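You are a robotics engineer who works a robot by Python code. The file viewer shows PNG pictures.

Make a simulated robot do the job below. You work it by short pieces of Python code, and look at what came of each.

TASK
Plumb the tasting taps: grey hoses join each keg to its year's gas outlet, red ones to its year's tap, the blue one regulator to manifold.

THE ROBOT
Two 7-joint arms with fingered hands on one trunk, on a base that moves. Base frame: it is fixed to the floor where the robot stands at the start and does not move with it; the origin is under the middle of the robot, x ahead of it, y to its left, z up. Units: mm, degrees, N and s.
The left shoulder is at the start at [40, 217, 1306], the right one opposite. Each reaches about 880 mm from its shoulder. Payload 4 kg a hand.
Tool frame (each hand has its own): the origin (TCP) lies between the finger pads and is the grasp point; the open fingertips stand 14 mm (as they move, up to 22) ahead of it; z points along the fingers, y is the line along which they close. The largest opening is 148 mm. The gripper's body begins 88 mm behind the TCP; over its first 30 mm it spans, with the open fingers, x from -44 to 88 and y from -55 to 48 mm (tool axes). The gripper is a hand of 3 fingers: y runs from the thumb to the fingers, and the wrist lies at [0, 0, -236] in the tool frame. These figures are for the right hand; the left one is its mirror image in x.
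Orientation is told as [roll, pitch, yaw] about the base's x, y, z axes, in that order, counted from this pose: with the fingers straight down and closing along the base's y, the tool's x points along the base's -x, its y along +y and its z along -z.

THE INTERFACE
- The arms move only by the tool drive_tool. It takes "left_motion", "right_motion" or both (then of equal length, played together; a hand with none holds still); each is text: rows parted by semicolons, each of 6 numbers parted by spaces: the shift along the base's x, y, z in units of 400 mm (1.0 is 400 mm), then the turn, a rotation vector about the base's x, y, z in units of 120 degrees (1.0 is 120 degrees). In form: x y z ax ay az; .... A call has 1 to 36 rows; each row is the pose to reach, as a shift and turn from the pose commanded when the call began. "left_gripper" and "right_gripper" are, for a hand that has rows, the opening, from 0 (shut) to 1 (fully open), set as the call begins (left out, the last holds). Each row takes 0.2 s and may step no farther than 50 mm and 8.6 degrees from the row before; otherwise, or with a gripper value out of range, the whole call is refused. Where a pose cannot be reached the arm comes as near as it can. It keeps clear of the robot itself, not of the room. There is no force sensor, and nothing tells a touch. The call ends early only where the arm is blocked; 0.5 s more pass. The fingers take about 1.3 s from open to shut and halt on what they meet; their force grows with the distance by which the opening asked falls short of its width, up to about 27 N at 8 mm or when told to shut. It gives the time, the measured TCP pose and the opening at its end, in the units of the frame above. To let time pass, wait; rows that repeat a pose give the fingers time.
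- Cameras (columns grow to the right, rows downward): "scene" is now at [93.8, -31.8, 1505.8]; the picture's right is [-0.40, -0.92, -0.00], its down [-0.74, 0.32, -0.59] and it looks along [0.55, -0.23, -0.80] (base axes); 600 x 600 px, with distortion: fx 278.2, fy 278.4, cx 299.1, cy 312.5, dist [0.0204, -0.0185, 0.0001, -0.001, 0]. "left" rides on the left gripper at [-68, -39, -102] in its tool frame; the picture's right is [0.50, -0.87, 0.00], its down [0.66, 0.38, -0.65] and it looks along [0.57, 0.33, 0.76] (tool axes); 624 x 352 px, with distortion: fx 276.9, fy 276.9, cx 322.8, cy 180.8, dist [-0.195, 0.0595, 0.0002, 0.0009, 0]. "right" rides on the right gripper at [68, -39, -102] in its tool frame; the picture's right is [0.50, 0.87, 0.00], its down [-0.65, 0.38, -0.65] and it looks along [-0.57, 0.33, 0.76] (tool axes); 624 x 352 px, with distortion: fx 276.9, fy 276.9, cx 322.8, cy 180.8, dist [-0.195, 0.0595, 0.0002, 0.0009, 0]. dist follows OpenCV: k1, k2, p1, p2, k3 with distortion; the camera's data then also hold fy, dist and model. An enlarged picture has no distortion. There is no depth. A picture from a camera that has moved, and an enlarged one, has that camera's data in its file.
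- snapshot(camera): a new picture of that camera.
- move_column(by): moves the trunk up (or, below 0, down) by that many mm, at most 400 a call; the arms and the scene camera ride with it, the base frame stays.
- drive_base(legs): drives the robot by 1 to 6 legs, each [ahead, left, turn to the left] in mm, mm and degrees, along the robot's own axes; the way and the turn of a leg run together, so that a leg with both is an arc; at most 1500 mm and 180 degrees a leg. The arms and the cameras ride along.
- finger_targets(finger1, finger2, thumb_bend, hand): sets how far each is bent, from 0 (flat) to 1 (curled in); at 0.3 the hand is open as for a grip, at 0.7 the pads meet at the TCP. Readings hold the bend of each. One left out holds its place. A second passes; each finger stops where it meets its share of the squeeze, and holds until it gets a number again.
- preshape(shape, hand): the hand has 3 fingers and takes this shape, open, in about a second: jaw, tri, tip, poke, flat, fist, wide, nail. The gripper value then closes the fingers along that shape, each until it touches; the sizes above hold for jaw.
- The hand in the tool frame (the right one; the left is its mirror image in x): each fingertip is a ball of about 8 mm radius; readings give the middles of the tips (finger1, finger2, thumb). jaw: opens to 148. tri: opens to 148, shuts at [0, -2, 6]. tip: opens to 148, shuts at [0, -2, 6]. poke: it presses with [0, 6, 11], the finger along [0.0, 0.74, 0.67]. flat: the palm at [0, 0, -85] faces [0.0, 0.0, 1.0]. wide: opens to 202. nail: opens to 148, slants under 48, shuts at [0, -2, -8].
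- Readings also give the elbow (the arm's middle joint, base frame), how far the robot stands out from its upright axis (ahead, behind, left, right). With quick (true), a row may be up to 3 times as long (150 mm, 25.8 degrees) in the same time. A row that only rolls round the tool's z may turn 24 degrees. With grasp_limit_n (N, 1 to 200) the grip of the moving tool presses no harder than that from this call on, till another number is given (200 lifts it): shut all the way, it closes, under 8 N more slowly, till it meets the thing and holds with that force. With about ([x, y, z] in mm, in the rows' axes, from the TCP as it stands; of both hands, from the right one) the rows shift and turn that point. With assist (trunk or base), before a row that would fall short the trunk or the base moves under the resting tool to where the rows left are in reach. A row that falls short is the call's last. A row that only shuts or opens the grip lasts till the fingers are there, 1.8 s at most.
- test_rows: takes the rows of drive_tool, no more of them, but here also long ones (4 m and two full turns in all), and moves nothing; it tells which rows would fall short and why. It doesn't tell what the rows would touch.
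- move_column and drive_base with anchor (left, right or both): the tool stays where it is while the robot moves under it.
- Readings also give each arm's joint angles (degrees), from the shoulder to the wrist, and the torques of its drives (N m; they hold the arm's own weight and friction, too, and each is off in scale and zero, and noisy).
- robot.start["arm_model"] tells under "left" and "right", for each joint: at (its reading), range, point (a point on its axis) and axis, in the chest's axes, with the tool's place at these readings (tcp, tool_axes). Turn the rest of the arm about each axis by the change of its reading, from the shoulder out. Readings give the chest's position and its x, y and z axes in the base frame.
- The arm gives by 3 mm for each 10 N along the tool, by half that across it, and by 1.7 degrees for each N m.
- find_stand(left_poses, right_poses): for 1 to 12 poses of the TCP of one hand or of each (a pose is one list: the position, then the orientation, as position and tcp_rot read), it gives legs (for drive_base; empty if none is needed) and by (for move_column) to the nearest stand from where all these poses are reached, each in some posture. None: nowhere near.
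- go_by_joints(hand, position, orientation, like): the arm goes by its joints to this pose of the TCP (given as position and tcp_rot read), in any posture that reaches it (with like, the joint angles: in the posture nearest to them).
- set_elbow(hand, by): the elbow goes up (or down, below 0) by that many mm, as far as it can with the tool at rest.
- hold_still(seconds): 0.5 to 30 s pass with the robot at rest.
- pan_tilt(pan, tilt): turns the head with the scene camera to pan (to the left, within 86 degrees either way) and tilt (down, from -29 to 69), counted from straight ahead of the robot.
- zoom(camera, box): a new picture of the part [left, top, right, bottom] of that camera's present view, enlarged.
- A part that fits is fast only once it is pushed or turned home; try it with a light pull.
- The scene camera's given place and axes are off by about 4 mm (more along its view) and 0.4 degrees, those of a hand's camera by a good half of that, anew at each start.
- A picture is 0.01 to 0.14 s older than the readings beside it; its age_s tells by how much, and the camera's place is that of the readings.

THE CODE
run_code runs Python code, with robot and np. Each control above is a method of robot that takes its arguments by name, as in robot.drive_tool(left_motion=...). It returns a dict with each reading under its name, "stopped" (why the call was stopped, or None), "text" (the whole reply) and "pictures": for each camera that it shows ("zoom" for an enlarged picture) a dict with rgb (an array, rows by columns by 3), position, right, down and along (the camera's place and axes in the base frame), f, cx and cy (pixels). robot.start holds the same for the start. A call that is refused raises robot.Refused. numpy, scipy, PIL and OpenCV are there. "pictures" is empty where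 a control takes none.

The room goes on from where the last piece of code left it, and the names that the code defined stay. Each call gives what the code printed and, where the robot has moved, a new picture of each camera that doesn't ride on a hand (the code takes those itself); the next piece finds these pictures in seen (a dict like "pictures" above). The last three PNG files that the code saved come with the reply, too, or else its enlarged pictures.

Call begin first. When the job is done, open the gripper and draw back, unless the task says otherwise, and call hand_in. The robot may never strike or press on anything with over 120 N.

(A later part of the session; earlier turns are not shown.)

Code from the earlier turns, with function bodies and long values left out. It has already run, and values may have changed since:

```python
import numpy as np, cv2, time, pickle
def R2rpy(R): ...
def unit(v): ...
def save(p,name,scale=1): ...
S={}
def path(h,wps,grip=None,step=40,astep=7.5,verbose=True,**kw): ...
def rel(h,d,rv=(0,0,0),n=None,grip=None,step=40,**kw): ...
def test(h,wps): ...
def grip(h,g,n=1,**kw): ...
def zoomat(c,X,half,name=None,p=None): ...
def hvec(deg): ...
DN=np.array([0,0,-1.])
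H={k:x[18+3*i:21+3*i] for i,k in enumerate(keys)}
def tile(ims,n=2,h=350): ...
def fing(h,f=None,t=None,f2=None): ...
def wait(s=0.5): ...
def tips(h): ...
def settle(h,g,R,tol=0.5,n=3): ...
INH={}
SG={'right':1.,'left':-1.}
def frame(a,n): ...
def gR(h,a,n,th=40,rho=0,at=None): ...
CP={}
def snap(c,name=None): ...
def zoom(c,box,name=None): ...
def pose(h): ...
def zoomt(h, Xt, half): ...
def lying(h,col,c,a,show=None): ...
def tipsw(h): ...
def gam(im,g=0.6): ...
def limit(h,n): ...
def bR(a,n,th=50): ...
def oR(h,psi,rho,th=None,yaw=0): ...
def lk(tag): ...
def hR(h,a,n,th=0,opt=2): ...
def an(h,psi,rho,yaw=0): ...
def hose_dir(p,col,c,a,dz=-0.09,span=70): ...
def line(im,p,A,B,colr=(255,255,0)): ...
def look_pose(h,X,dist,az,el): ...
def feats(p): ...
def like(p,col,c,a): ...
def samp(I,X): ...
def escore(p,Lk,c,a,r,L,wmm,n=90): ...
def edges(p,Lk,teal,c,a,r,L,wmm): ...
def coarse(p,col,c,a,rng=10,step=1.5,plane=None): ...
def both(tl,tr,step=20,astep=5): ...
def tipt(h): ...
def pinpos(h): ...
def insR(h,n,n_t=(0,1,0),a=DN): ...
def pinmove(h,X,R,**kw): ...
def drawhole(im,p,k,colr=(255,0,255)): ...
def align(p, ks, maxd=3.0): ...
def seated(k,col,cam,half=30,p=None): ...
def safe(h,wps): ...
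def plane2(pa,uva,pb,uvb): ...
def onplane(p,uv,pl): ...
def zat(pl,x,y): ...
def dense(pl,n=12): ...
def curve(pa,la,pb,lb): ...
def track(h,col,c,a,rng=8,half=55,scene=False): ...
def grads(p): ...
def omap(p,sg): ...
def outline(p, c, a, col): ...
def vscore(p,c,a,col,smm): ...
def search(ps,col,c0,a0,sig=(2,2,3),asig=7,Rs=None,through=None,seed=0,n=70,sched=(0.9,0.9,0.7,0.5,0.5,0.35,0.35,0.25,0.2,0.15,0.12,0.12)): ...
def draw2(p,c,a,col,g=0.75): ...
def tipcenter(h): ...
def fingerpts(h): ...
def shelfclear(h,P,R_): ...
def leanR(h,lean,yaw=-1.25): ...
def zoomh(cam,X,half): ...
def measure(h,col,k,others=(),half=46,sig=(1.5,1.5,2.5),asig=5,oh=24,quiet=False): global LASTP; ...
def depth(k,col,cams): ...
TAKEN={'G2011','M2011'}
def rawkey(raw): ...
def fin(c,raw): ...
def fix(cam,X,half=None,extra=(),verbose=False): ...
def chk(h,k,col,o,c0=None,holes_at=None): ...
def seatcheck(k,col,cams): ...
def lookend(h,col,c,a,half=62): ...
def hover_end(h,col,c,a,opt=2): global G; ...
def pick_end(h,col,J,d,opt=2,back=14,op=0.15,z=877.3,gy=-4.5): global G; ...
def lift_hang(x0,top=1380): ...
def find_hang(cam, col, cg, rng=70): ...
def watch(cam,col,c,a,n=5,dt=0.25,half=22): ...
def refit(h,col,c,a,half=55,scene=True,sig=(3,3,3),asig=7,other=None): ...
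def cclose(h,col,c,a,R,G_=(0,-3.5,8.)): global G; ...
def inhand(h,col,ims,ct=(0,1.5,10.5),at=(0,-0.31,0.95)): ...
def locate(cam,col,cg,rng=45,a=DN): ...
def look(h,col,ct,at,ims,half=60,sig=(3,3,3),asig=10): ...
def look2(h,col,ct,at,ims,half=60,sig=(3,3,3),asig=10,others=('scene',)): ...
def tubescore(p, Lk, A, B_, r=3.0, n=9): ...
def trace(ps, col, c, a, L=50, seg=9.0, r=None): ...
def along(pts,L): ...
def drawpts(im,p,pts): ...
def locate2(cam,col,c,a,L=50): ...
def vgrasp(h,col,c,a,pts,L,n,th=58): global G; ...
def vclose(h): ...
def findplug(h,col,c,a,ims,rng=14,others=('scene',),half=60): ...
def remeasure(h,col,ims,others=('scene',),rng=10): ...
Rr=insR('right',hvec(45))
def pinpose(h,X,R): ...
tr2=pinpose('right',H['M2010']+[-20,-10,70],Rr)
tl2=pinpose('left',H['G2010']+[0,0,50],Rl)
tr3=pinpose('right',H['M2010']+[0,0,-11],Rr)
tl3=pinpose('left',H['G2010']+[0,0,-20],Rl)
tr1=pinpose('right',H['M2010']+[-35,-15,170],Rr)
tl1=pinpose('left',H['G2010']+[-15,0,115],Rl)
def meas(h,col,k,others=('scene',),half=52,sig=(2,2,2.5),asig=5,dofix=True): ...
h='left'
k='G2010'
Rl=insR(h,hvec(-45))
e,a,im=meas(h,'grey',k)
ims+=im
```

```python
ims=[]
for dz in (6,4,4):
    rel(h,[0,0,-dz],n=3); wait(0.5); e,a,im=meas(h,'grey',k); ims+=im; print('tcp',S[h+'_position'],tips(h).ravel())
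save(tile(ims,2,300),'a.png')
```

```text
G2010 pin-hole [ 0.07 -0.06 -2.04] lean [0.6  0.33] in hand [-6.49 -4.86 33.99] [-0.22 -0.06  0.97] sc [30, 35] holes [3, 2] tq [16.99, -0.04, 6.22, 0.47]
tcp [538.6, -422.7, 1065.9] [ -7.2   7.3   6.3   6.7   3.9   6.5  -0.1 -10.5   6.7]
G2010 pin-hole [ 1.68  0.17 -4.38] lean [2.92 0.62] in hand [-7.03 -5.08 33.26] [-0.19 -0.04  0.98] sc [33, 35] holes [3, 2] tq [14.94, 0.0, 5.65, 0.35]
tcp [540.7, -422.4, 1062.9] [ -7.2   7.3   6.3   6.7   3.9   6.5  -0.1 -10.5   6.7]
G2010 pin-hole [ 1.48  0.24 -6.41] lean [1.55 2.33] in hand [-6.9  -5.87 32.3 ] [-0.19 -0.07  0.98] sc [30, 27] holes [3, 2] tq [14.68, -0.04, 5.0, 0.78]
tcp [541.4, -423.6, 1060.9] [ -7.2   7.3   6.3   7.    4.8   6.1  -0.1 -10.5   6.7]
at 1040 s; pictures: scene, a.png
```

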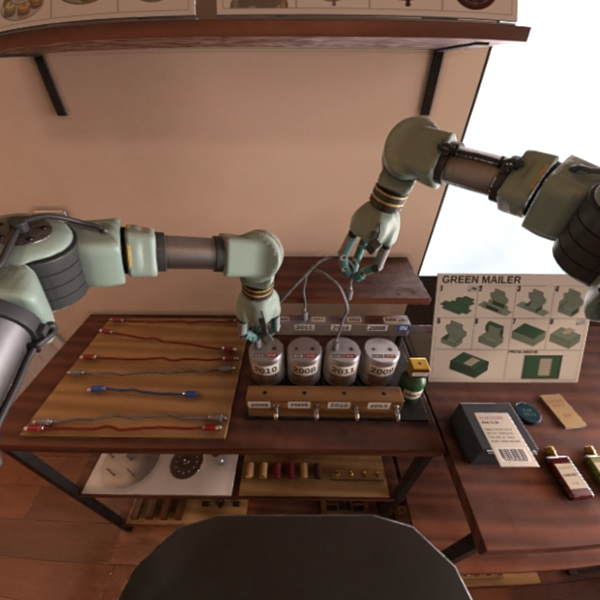

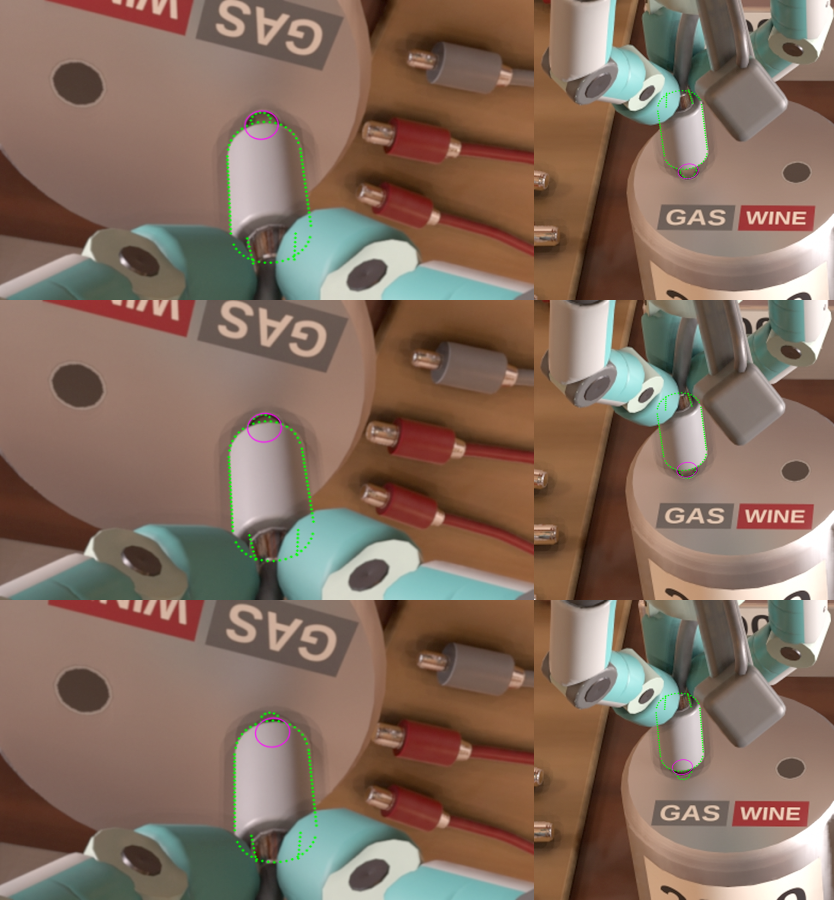

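```python
ims=[]
for dx,dz in ((-1.8,4),(-0.8,4),(0,3)):
    rel(h,[dx,0.3,-dz],n=3); wait(0.5); e,a,im=meas(h,'grey',k); ims+=im; print('tcp',S[h+'_position'],tips(h).ravel())
    if e[2]<-11.2: break
save(tile(ims,2,300),'a.png')
```

```text
G2010 pin-hole [ 2.34  0.46 -7.88] lean [5.74 3.03] in hand [-5.25 -4.78 31.69] [-0.13 -0.03  0.99] sc [24, 24] holes [3, 2] tq [14.27, 0.58, 4.72, 1.19]
tcp [537.9, -425.0, 1057.2] [ -7.2   7.3   6.3   6.6   5.    4.7  -0.1 -10.5   6.7]
G2010 pin-hole [  3.49   1.86 -12.57] lean [11.95  6.79] in hand [-6.83 -5.76 34.32] [-0. -0.  1.] sc [19, 22] holes [3, 2] tq [11.4, 0.46, 3.5, 1.68]
tcp [539.3, -425.1, 1055.3] [-6.3  7.   5.8  6.7  5.4  6.2  0.3 -9.9  7.2]
at 1043 s; pictures: scene, a.png
```

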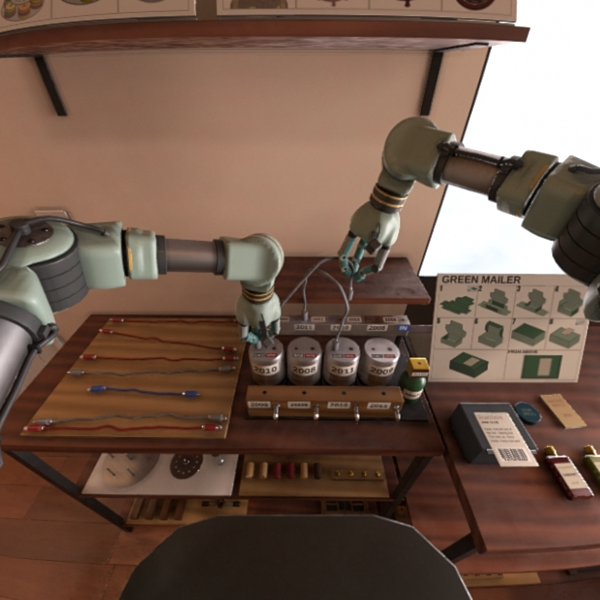

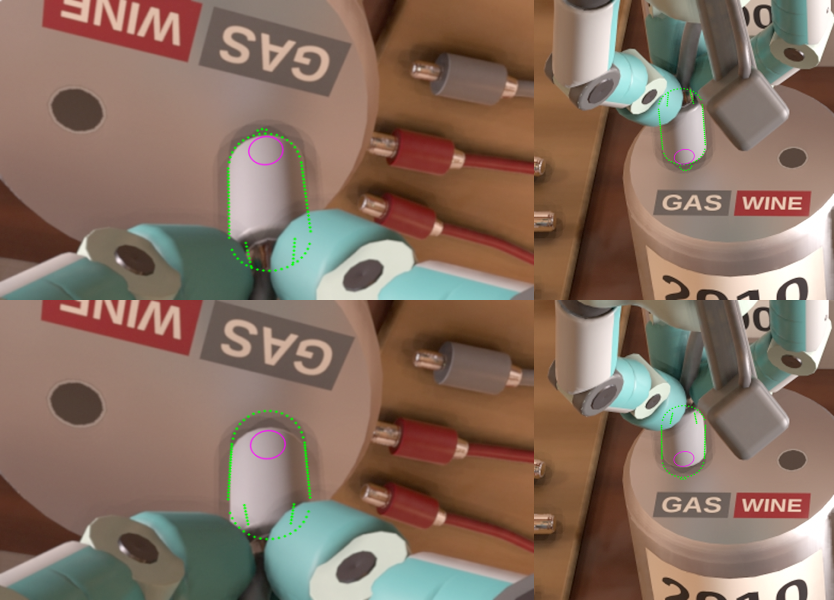

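```python
def depth(k,col,cams,dofix=True,halfs=None):
    ps=[]
    for cam in cams:
        if dofix: fix(cam,H[k]+[-10,0,0],110 if cam!='scene' else 45)
        ps.append(zoomh(cam,H[k]+[0,0,16],36 if cam!='scene' else 11))
    ds=np.arange(0,13.1,0.5); T=np.zeros((len(ds),len(ps)))
    for i,d in enumerate(ds):
        for j,p in enumerate(ps):
            T[i,j]=max(vscore(p,H[k]+[ox,oy,24.2-d],DN,col,0.5) for ox in (-0.5,0,0.5) for oy in (-0.5,0,0.5))
    best=ds[np.argmax(T,0)]; d=ds[np.argmax(T.sum(1))]
    print(k,'depth',d,'per cam',best,T.max(0).round(),'at 11.5:',T[23].round())
    return d,[draw2(p,H[k]+[0,0,24.2-d],DN,col) for p in ps]
d,ims=depth(k,'grey',['left','scene']); save(tile(ims,2,550),'a.png')
```

```text
G2010 depth 8.5 per cam [7.5 9. ] [29. 24.] at 11.5: [28. 20.]
at 1043 s; pictures: a.png
```

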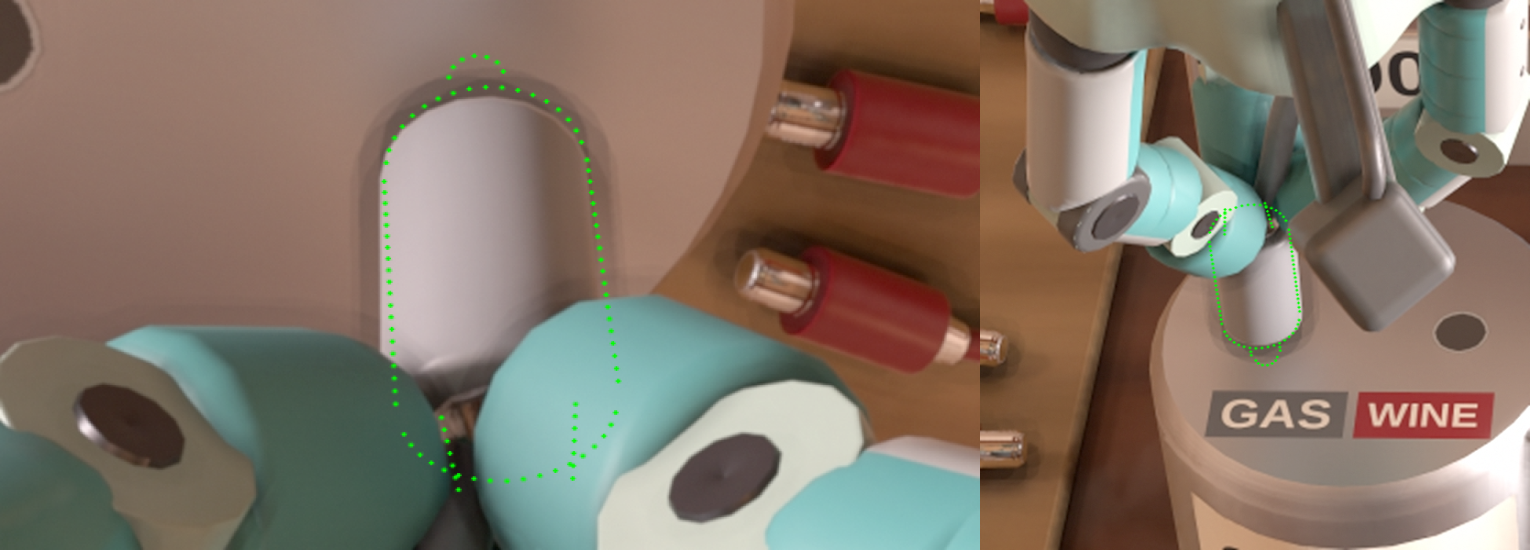

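```python
ims=[]
for dx,dy,dz in ((-0.5,1.8,3),(0,0.5,3),(0,0,2.5)):
    rel(h,[dx,dy,-dz],n=3); wait(0.5); d,im=depth(k,'grey',['left','scene']); ims+=im; print('tcp',S[h+'_position'],tips(h).ravel(),S[h+'_joint torques'][:4])
    if d>11: break
save(tile(ims,2,330),'a.png')
```

```text
G2010 depth 13.0 per cam [13. 13.] [27. 19.] at 11.5: [26. 19.]
tcp [536.5, -421.7, 1051.5] [-7.1  6.3  5.3  7.6  4.   6.   0.2 -9.3  6.5] [13.1, -0.16, 4.1, 1.47]
at 1047 s; pictures: scene, a.png
```

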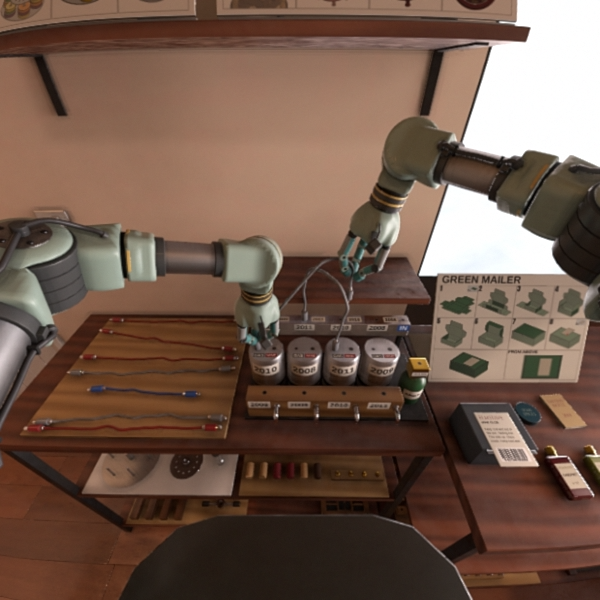

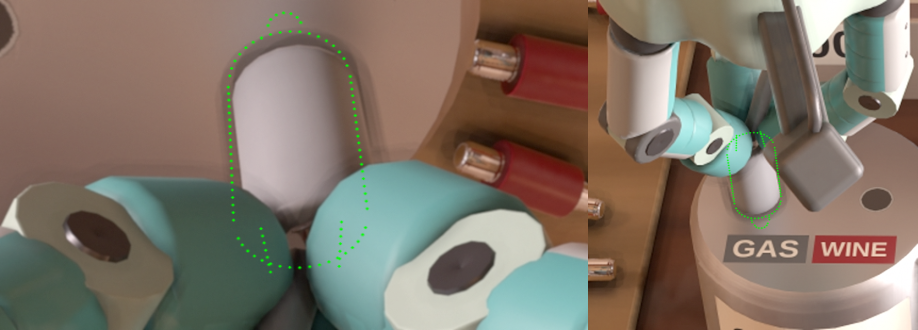

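```python
ims=[]
for dx,dy,dz in ((0.5,0,3),(0,0,3)):
    rel(h,[dx,dy,-dz],n=3); wait(0.5); print('tcp',S[h+'_position'],tips(h).ravel(),S[h+'_joint torques'][:4])
    fix(h,H[k]+[-10,0,0],110); V=zoomh(h,H[k]+[0,0,16],36); ims.append(draw2(V,H[k]+[0,0,12.7],DN,'grey'))
save(tile(ims,2,400),'a.png')
```

```text
tcp [537.6, -422.6, 1051.2] [-7.1  6.3  5.3  7.6  4.   6.  -0.1 -8.9  8. ] [11.52, -0.26, 2.35, 0.48]
tcp [538.8, -421.9, 1050.1] [ -6.6   5.9   5.6   6.9   4.5   5.7  -0.4 -10.    6.3] [9.21, 0.44, 2.32, 0.17]
at 1050 s; pictures: scene, a.png
```

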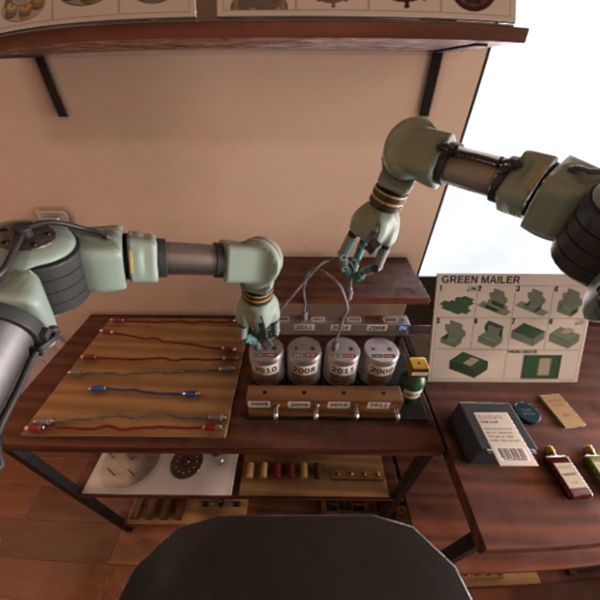

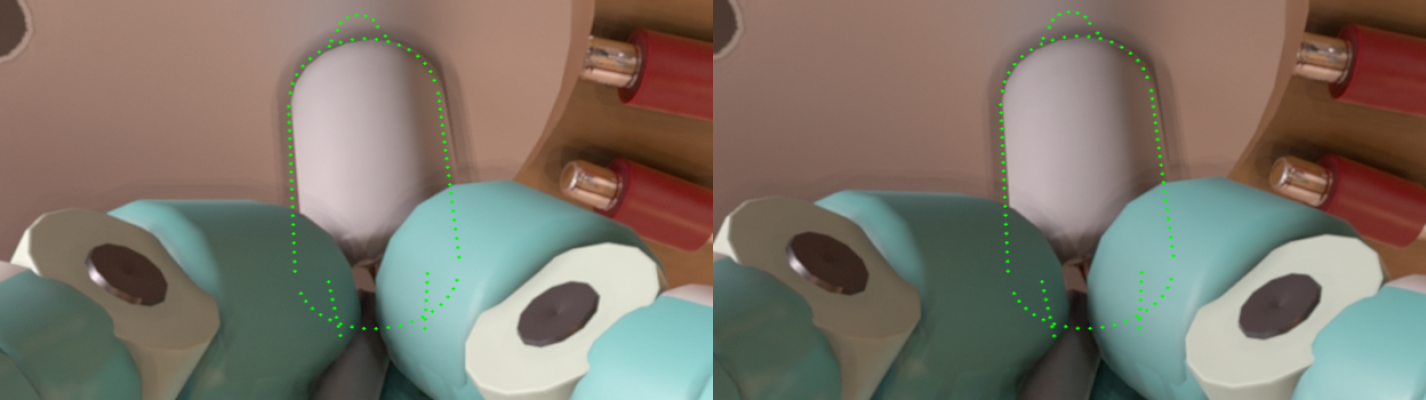

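```python
ims=[]
for dz in (-2.5,11.5,3,2.5):
    rel(h,[0,0,dz],n=3); wait(0.5); print(dz,'tcp',S[h+'_position'],tips(h).ravel(),S[h+'_joint torques'][:4])
fix(h,H[k]+[-10,0,0],110); V=zoomh(h,H[k]+[0,0,16],36); ims.append(draw2(V,H[k]+[0,0,12.7],DN,'grey'))
rel(h,[0,0,-3.5],n=2)
grip(h,0.27,2); wait(0.5)
rel(h,-45*hvec(-45)+np.array([0,0,12]),n=6); wait(0.5)
fix(h,H[k]+[-10,0,0],110); V=zoomh(h,H[k]+[0,0,16],36); ims.append(draw2(V,H[k]+[0,0,12.7],DN,'grey'))
save(tile(ims,2,400),'a.png')
```

```text
-2.5 tcp [537.0, -423.7, 1050.1] [-7.2  7.7  5.9  7.2  5.1  5.6  0.4 -7.4  5.6] [7.96, -0.66, 1.78, 0.96]
11.5 tcp [537.8, -423.2, 1052.9] [ -8.1   5.6   7.2   7.3   3.3   4.9   0.  -11.    7.1] [14.99, 0.98, 4.81, 0.26]
3 tcp [537.6, -421.4, 1053.4] [ -8.1   4.    8.    7.3   3.3   4.9   0.  -11.    7.1] [15.51, 1.11, 5.1, 1.17]
2.5 tcp [537.2, -419.6, 1054.4] [-7.7  7.   6.7  6.5  5.4  5.8  0.  -9.8  7.8] [17.49, 0.61, 6.44, 0.38]
at 1061 s; pictures: scene, a.png
```

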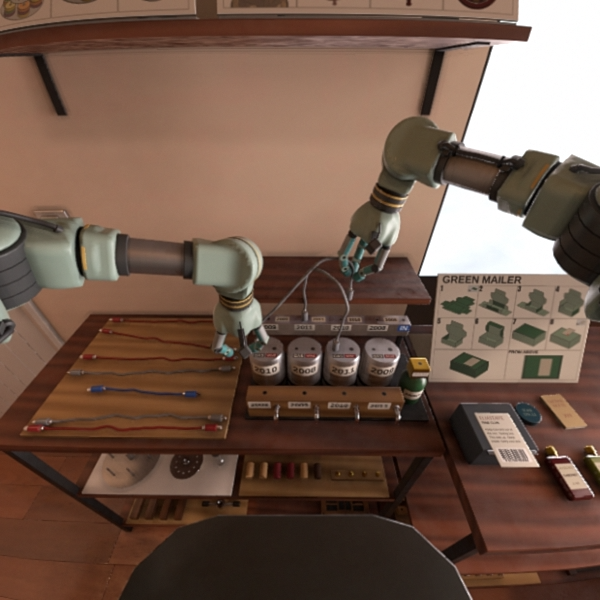

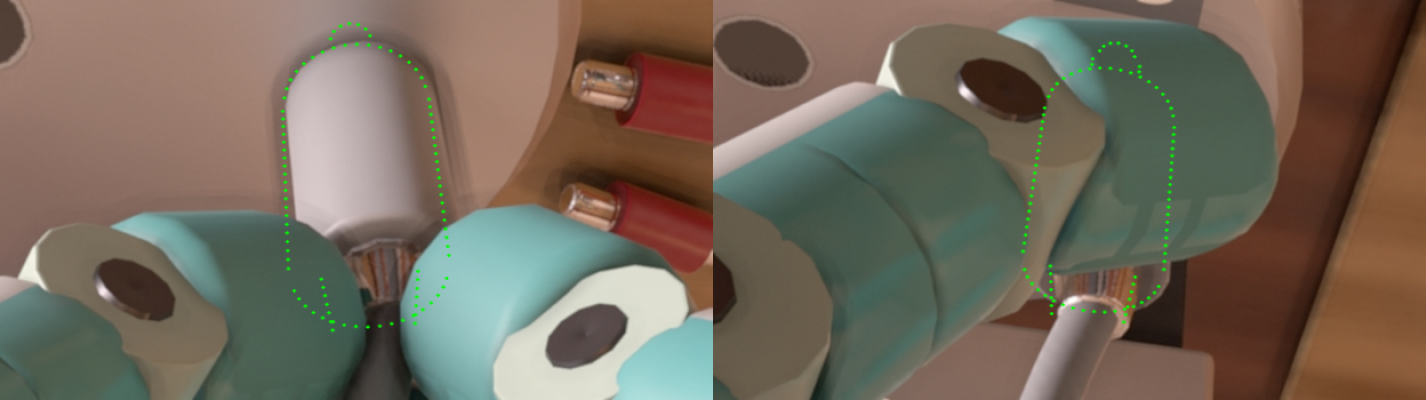

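```python
TAKEN.add('G2010')
Pl,Rl=look_pose('left',H['M2010']+[0,0,15],400,-76,18); print(Pl,R2rpy(Rl))
P,R_=pose('left'); wp=[(P+[-10,70,60],R_),(Pl+[0,20,40],Rl),(Pl,Rl)]; print(test('left',wp))
```

```text
[ 552.11 -377.91 1125.88] [ 16.85  26.66 138.02]
every row is in reach
left fingertips at the last pose, as now bent (base frame): [[525.0, -375.0, 1113.0], [558.0, -404.0, 1136.0], [572.0, -363.0, 1113.0]]
at 1061 s; pictures: scene
```

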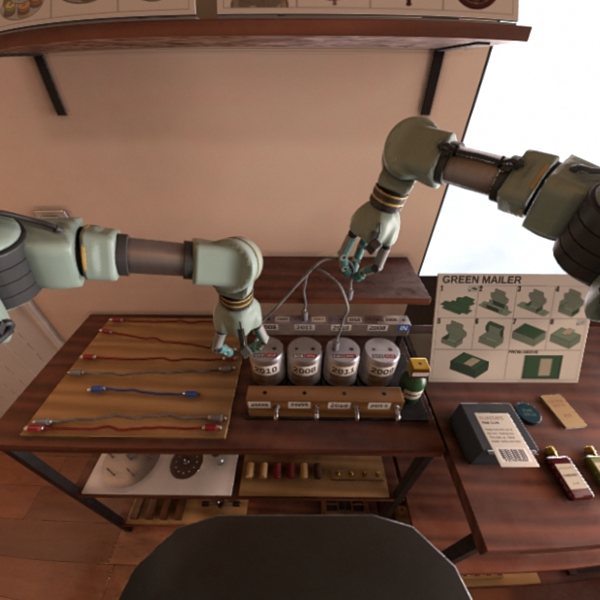

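```python
Pl,Rl=look_pose('left',H['M2010']+[0,0,15],455,-76,17)
wp=[(P+[-10,70,60],R_),(Pl+[0,20,40],Rl),(Pl,Rl)]; safe('left',wp); path('left',wp,grip=0.55,step=20); wait(1)
d,ims=depth('G2010','grey',['left','scene'])
ims.append(gam(snap('left')['rgb'])); ims.append(gam(zoomh('left',H['M2010']+[0,0,40],45)['rgb']))
save(tile(ims,2,400),'a.png')
```

```text
left at [ 540.1 -324.7 1135. ] rpy [ 17.2  27.4 138.2] err [ 1.03  0.91 -2.4 ] 0.3 gap 81.3
G2010 depth 11.0 per cam [11. 12.] [48. 41.] at 11.5: [48. 41.]
at 1068 s; pictures: scene, a.png
```

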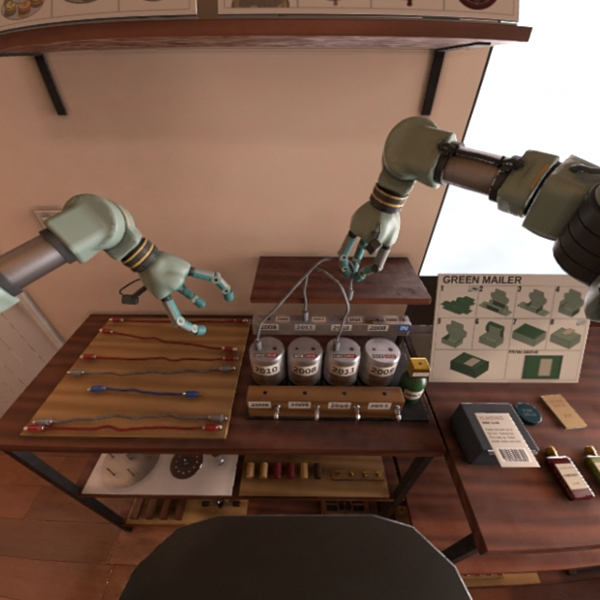

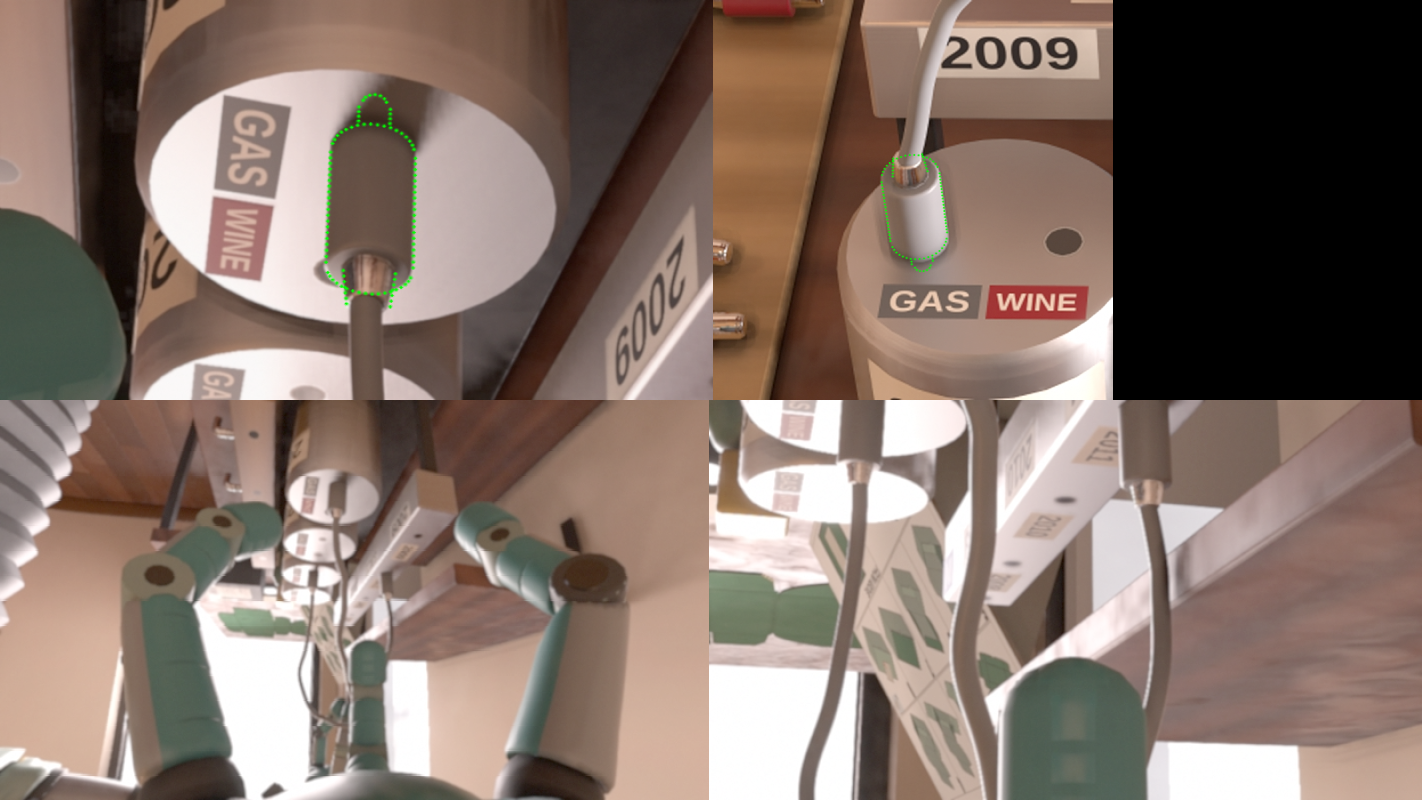

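```python
grip('left',0.8,2)
h='right'; k='M2010'
ims=[]; remeasure(h,'grey',[]); Rr=insR(h,hvec(40)); 
pinmove(h,H[k]+[-12,-2,40],Rr,step=8,verbose=False); wait(1.5); remeasure(h,'grey',[]); Rr=insR(h,hvec(40))
pinmove(h,H[k]+[-8,0,8],Rr,step=8,verbose=False); wait(2); remeasure(h,'grey',[])
e,a,ims=meas(h,'grey',k,others=('scene','left'))
print(tipsw(h),shelfclear(h,*pose(h)))
save(tile(ims,2,400),'a.png')
```

```text
plug [ 598.88 -638.76 1127.03] [ 0.08  0.   -1.  ] [43.9, 38.6] tool (array([ -8.7 , -13.99,  68.92]), array([-0.13, -0.18,  0.97]))
plug [ 602.94 -631.97 1100.15] [ 0.02  0.01 -1.  ] [43.1, 34.9] tool (array([ -7.77, -12.56,  66.52]), array([-0.13, -0.16,  0.98]))
plug [ 609.06 -626.8  1064.86] [ 0.    0.04 -1.  ] [39.7, 47.7] tool (array([ -7.36, -11.14,  66.67]), array([-0.1 , -0.14,  0.99]))
M2010 pin-hole [-4.51  4.91  6.34] lean [2.47 1.71] in hand [ -7.99 -10.89  68.86] [-0.14 -0.11  0.98] sc [41, 44, 44] holes [5, 4, 3] tq [22.36, 0.26, 4.97, 0.07]
[[ 610.78 -617.61 1130.64]
 [ 618.52 -630.   1127.58]
 [ 601.5  -634.47 1123.93]] 21.92494158857743
at 1076 s; pictures: scene, a.png
```

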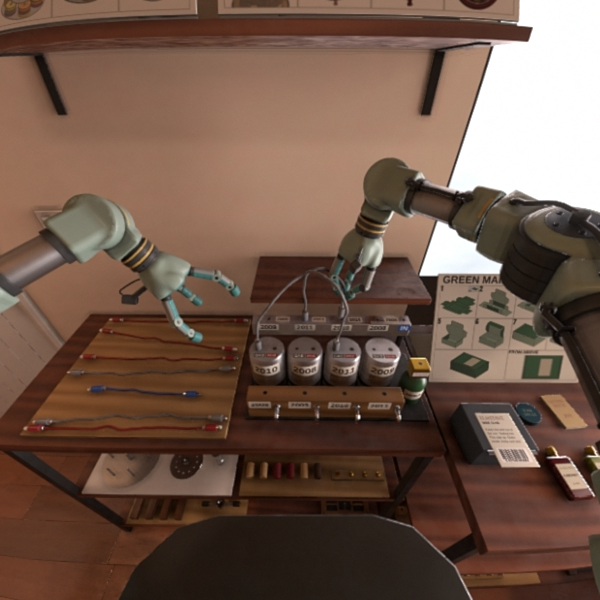

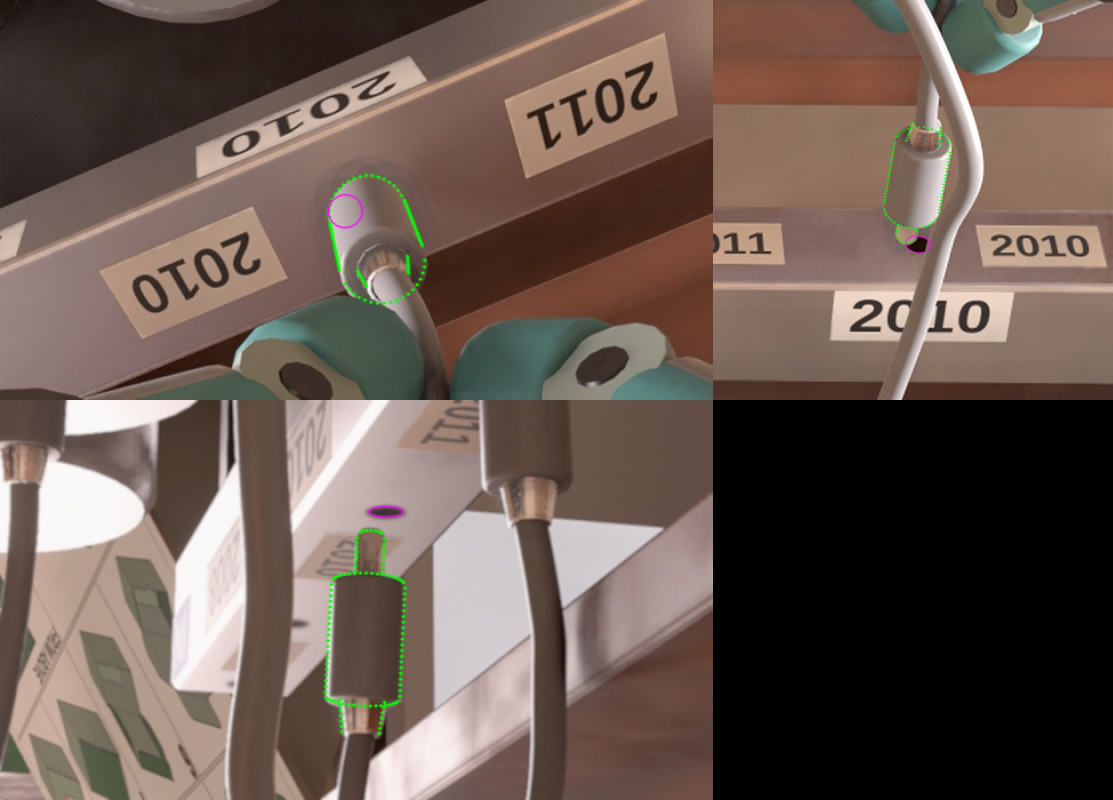

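```python
def centre(h,col,k,others,zt=3.0,tol=0.7,nmax=5,e=None,lean=True):
    ims=[]
    if e is None: e,a,ims=meas(h,col,k,others)
    for i in range(nmax):
        if np.hypot(e[0],e[1])<tol and abs(e[2]-zt)<1.5: break
        rel(h,[-e[0]*0.9,-e[1]*0.9,zt-e[2]],n=3); wait(1.2); e,a,ims=meas(h,col,k,others)
    return e,ims
O=('scene','left')
e,ims=centre(h,'grey',k,O,e=e)
if np.hypot(e[0],e[1])<1.0:
    for dz in (6,4):
        rel(h,[0,0,-dz],n=3); wait(0.7); e,a,im=meas(h,'grey',k,O); ims+=im[1:]; print(S[h+'_position'],tipsw(h)[:,2])
save(tile(ims,3,300),'a.png')
```

```text
M2010 pin-hole [-0.36  1.04  2.63] lean [1.66 2.02] in hand [ -8.35 -10.63  68.86] [-0.13 -0.12  0.98] sc [44, 42, 46] holes [4, 4, 2] tq [22.32, 0.4, 5.17, -0.25]
M2010 pin-hole [-0.42 -1.02  3.22] lean [2.8  1.46] in hand [ -8.4  -10.62  69.24] [-0.15 -0.11  0.98] sc [42, 28, 46] holes [4, 4, 2] tq [22.11, -0.05, 4.88, -0.04]
M2010 pin-hole [ 0.58 -0.75  4.2 ] lean [2.64 1.9 ] in hand [ -8.13 -10.67  69.01] [-0.14 -0.11  0.98] sc [44, 29, 49] holes [4, 4, 2] tq [22.2, 0.1, 5.06, -0.06]
M2010 pin-hole [-0.1  -0.1   1.79] lean [2.53 1.46] in hand [ -8.16 -10.76  68.91] [-0.14 -0.11  0.98] sc [41, 38, 47] holes [4, 4, 2] tq [22.43, 0.31, 5.29, 0.04]
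M2010 pin-hole [-0.01 -0.04 -1.84] lean [3.58 2.6 ] in hand [ -8.29 -10.2   67.84] [-0.14 -0.09  0.99] sc [43, 26, 44] holes [4, 4, 2] tq [20.99, -0.11, 4.68, 0.14]
[612.6, -633.4, 1125.8] [1121.35 1118.28 1116.2 ]
M2010 pin-hole [-0.19  0.21 -3.38] lean [4.54 7.47] in hand [ -8.99 -11.82  66.31] [-0.09 -0.02  1.  ] sc [39, 19, 40] holes [4, 4, 2] tq [19.29, 0.63, 3.78, 0.31]
[613.2, -633.4, 1121.9] [1118.47 1115.4  1113.32]
at 1088 s; pictures: scene, a.png
```

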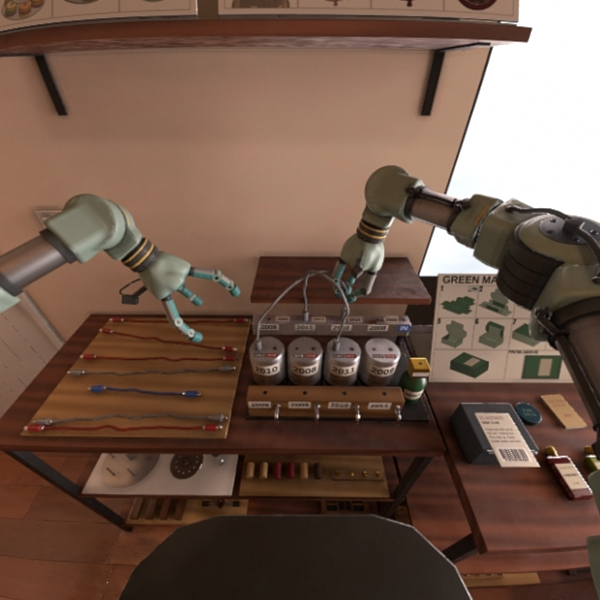

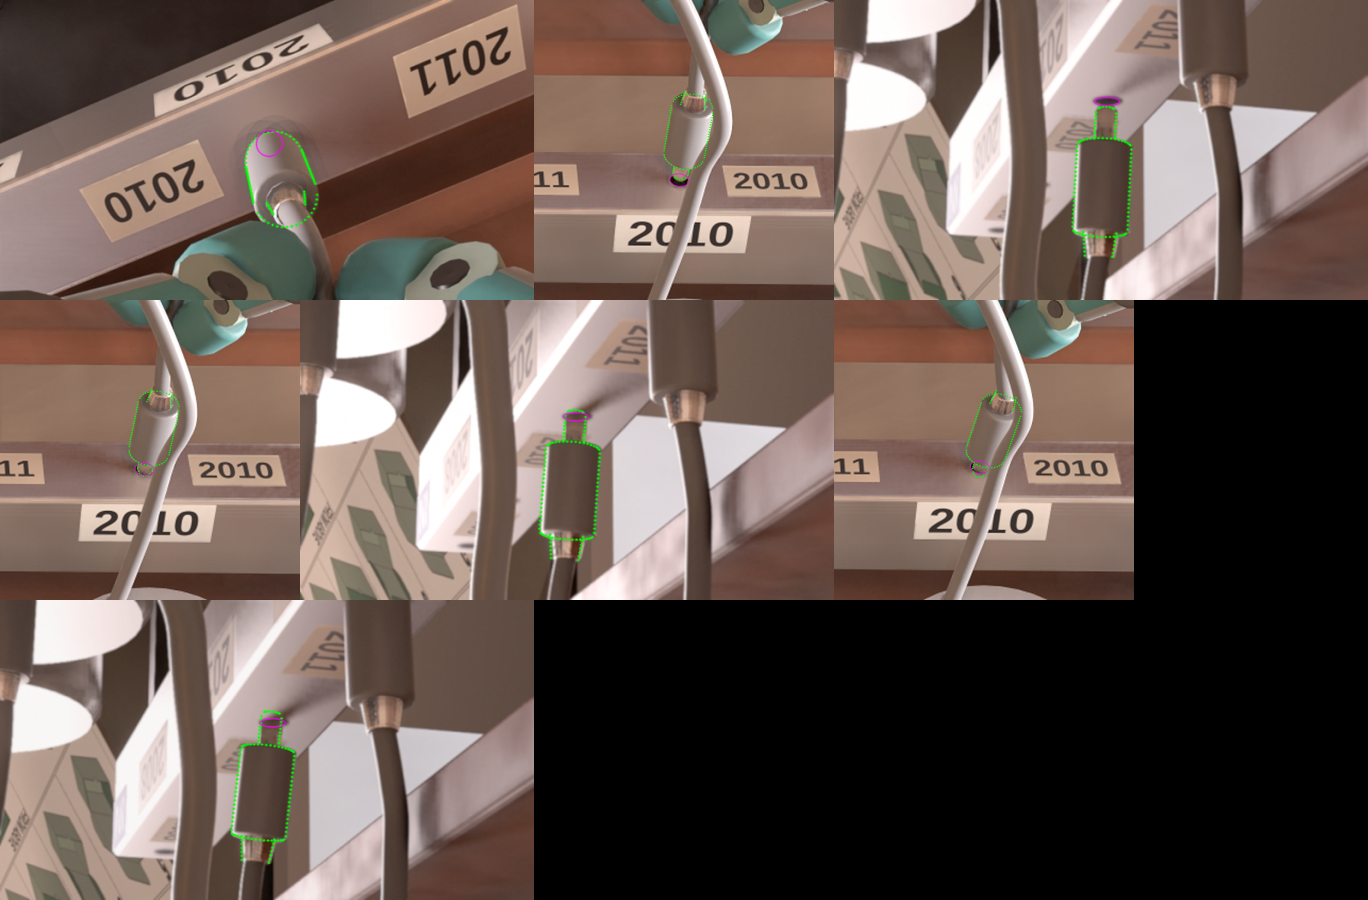

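```python
ims=[]
for i in range(4):
    dz=0 if i==0 else 3
    rel(h,[np.clip(a[0]*55,-4,4),np.clip(a[1]*55,-6,6),-dz],n=3); wait(0.7); e,a,im=meas(h,'grey',k,O); ims+=im[1:]; print(S[h+'_position'],tipsw(h)[:,2])
    if np.degrees(np.hypot(a[0],a[1]))>14 or tipsw(h)[:,2].min()<1107: break
save(tile(ims,4,280),'a.png')
```

```text
M2010 pin-hole [ 0.11  0.15 -5.39] lean [-1.56 -3.42] in hand [ -9.28 -13.96  66.41] [-0.16 -0.22  0.96] sc [40, 27, 33] holes [4, 4, 2] tq [19.71, 0.53, 3.8, 0.5]
[617.4, -626.9, 1121.2] [1117.17 1114.11 1112.02]
M2010 pin-hole [-0.76  0.1  -5.2 ] lean [-3.54 -4.34] in hand [ -7.45 -10.67  66.65] [-0.15 -0.26  0.95] sc [44, 27, 32] holes [4, 4, 2] tq [18.89, 0.22, 3.75, 0.16]
[615.0, -629.2, 1120.9] [1116.76 1113.68 1112.33]
WEAK FIT
M2010 pin-hole [-6.21 -4.24 -6.81] lean [ 0.31 -2.19] in hand [ -7.45 -10.67  66.65] [-0.15 -0.26  0.95] sc [-6, 5, 0] holes [3, 4, 2] tq [18.26, 0.13, 3.57, 0.17]
[612.0, -635.6, 1116.4] [1112.42 1109.91 1108.55]
WEAK FIT
M2010 pin-hole [-6.5  -4.45 -9.83] lean [-2.75 -0.37] in hand [ -7.45 -10.67  66.65] [-0.15 -0.26  0.95] sc [-7, 3, -2] holes [3, 4, 2] tq [17.8, -0.17, 3.54, 0.46]
[611.2, -636.4, 1114.9] [1110.28 1107.76 1106.41]
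at 1095 s; pictures: scene, a.png
```

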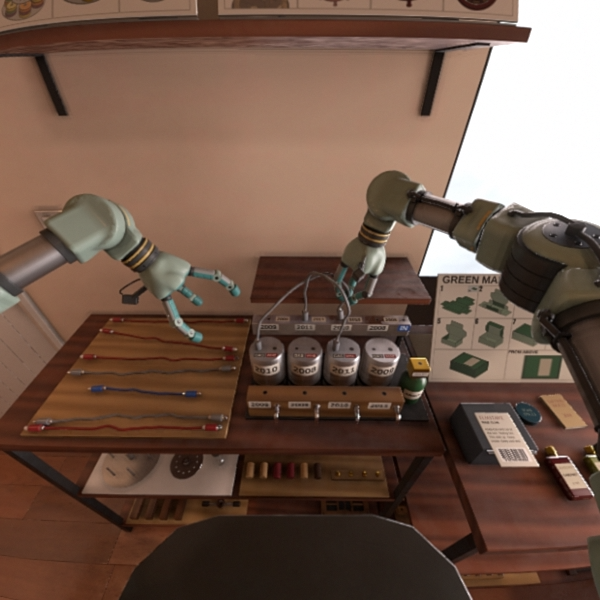

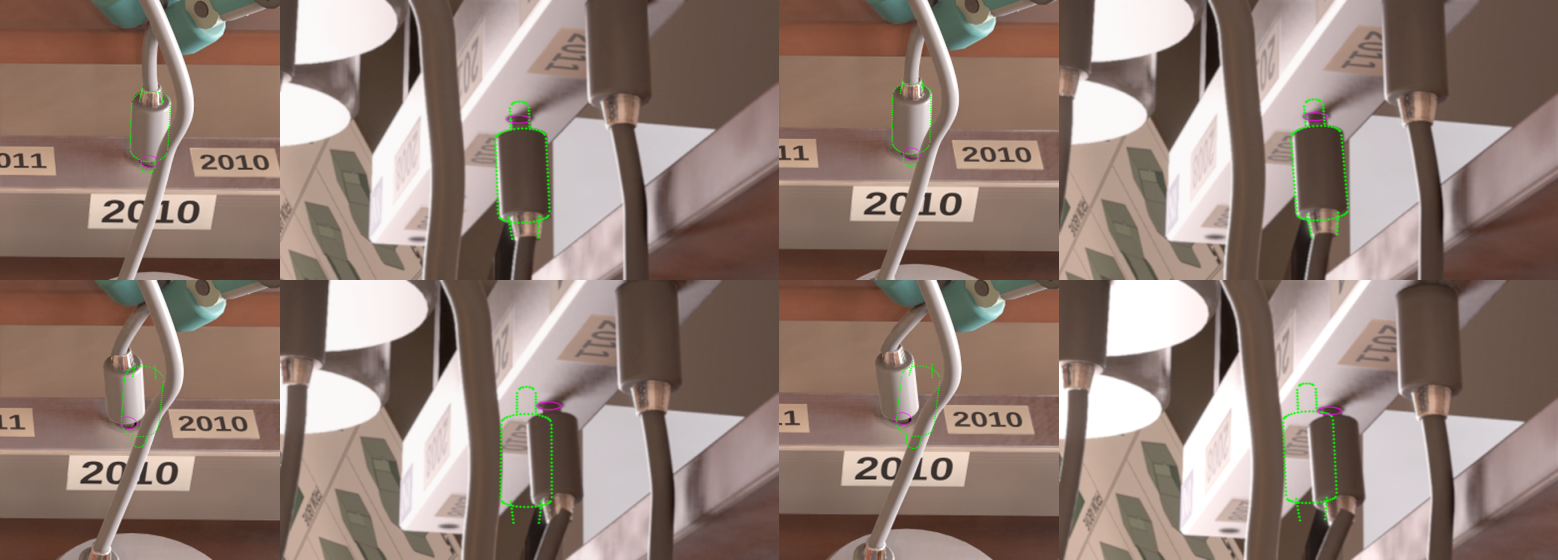

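```python
def insock(k,col,cams,d0=6,ims=None,lean=5):
    ps=[]
    for cam in cams:
        fix(cam,H[k]+([0,0,0] if cam=='scene' else [-20,0,0]),45 if cam=='scene' else 90); ps.append(zoomh(cam,H[k]+[0,0,18],14 if cam=='scene' else (24 if np.linalg.norm(pose(cam)[0]-H[k])>150 else 44)))
    best=None
    rng=np.random.default_rng(0); x=np.array([d0,0,0,0,0.]); sd=np.array([2.5,lean,lean,0.4,0.4])
    def ca(x):
        a=unit([np.radians(x[1]),np.radians(x[2]),-1]); tip=H[k]+[x[3],x[4],0]+a*x[0]; return tip-24.2*a,a
    def sc(x,s): 
        c,a=ca(x); return sum(vscore(p,c,a,col,s) for p in ps)-(x[3]**2+x[4]**2)*4-max(0,x[0]-11.8)*30
    for s,m in ((0.9,1),(0.7,.7),(0.5,.5),(0.35,.3),(0.3,.2),(0.25,.12)):
        C=[x]+[x+sd*m*rng.normal(size=5) for _ in range(60)]; v=[sc(y,s) for y in C]; x=C[int(np.argmax(v))]
    c,a=ca(x); print(k,'depth %.1f lean %.1f %.1f'%tuple(x[:3]),'sc',[round(float(vscore(p,c,a,col,0.3))) for p in ps])
    if ims is not None: ims+=[draw2(p,c,a,col) for p in ps]
    return x[0],c,a
rel(h,[3,4,8],n=4); wait(0.7); ims=[]
d,c,a=insock(k,'grey',['left','scene'],6,ims); print(S[h+'_position'],S[h+'_joint torques'][:4])
save(tile(ims,2,350),'a.png')
```

```text
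M2010 depth 5.2 lean -0.6 -8.9 sc [39, 34]
[614.4, -633.4, 1120.7] [22.07, 0.85, 4.93, 0.16]
at 1097 s; pictures: scene, a.png
```

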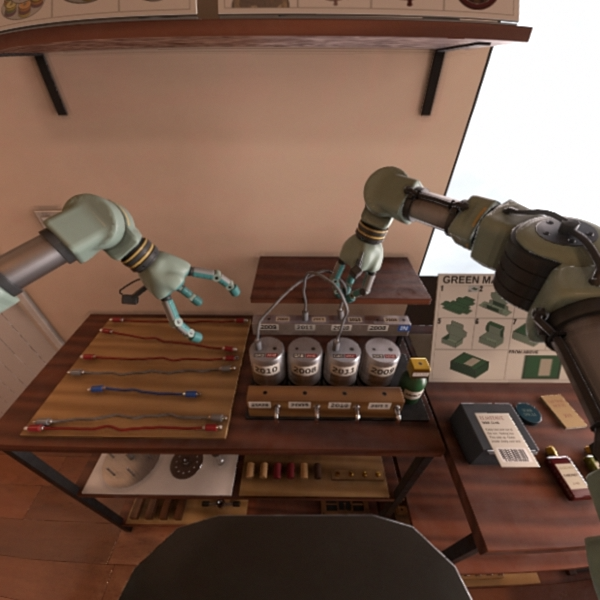

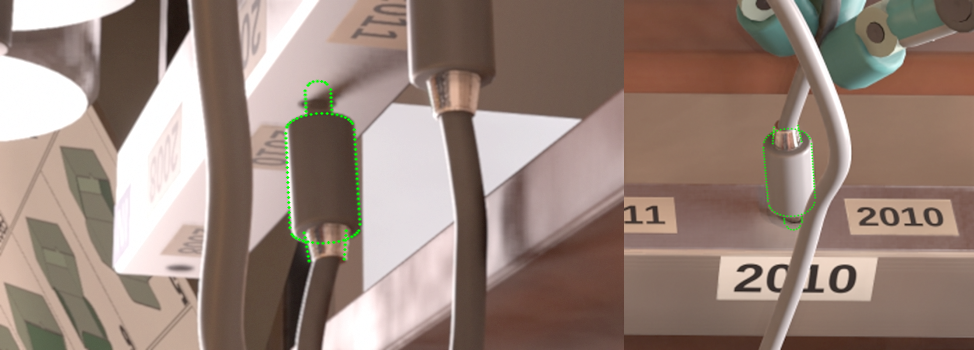

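```python
fing(h,None,0.66); fing(h,0.66,0.63); ims=[]
d,c,a=insock(k,'grey',['left','scene'],5.5,ims)
fing(h,0.60,0.58)
rel(h,[-15,-45,12],n=6); wait(1)
d,c,a=insock(k,'grey',['left','scene'],5.5,ims)
ims.append(zoomat('scene',[580,-580,1130],70)['rgb'])
save(tile(ims,3,330),'a.png')
```

```text
M2010 depth 5.4 lean -2.1 -5.0 sc [37, 34]
M2010 depth 5.5 lean -1.5 -4.4 sc [35, 35]
at 1103 s; pictures: scene, a.png
```

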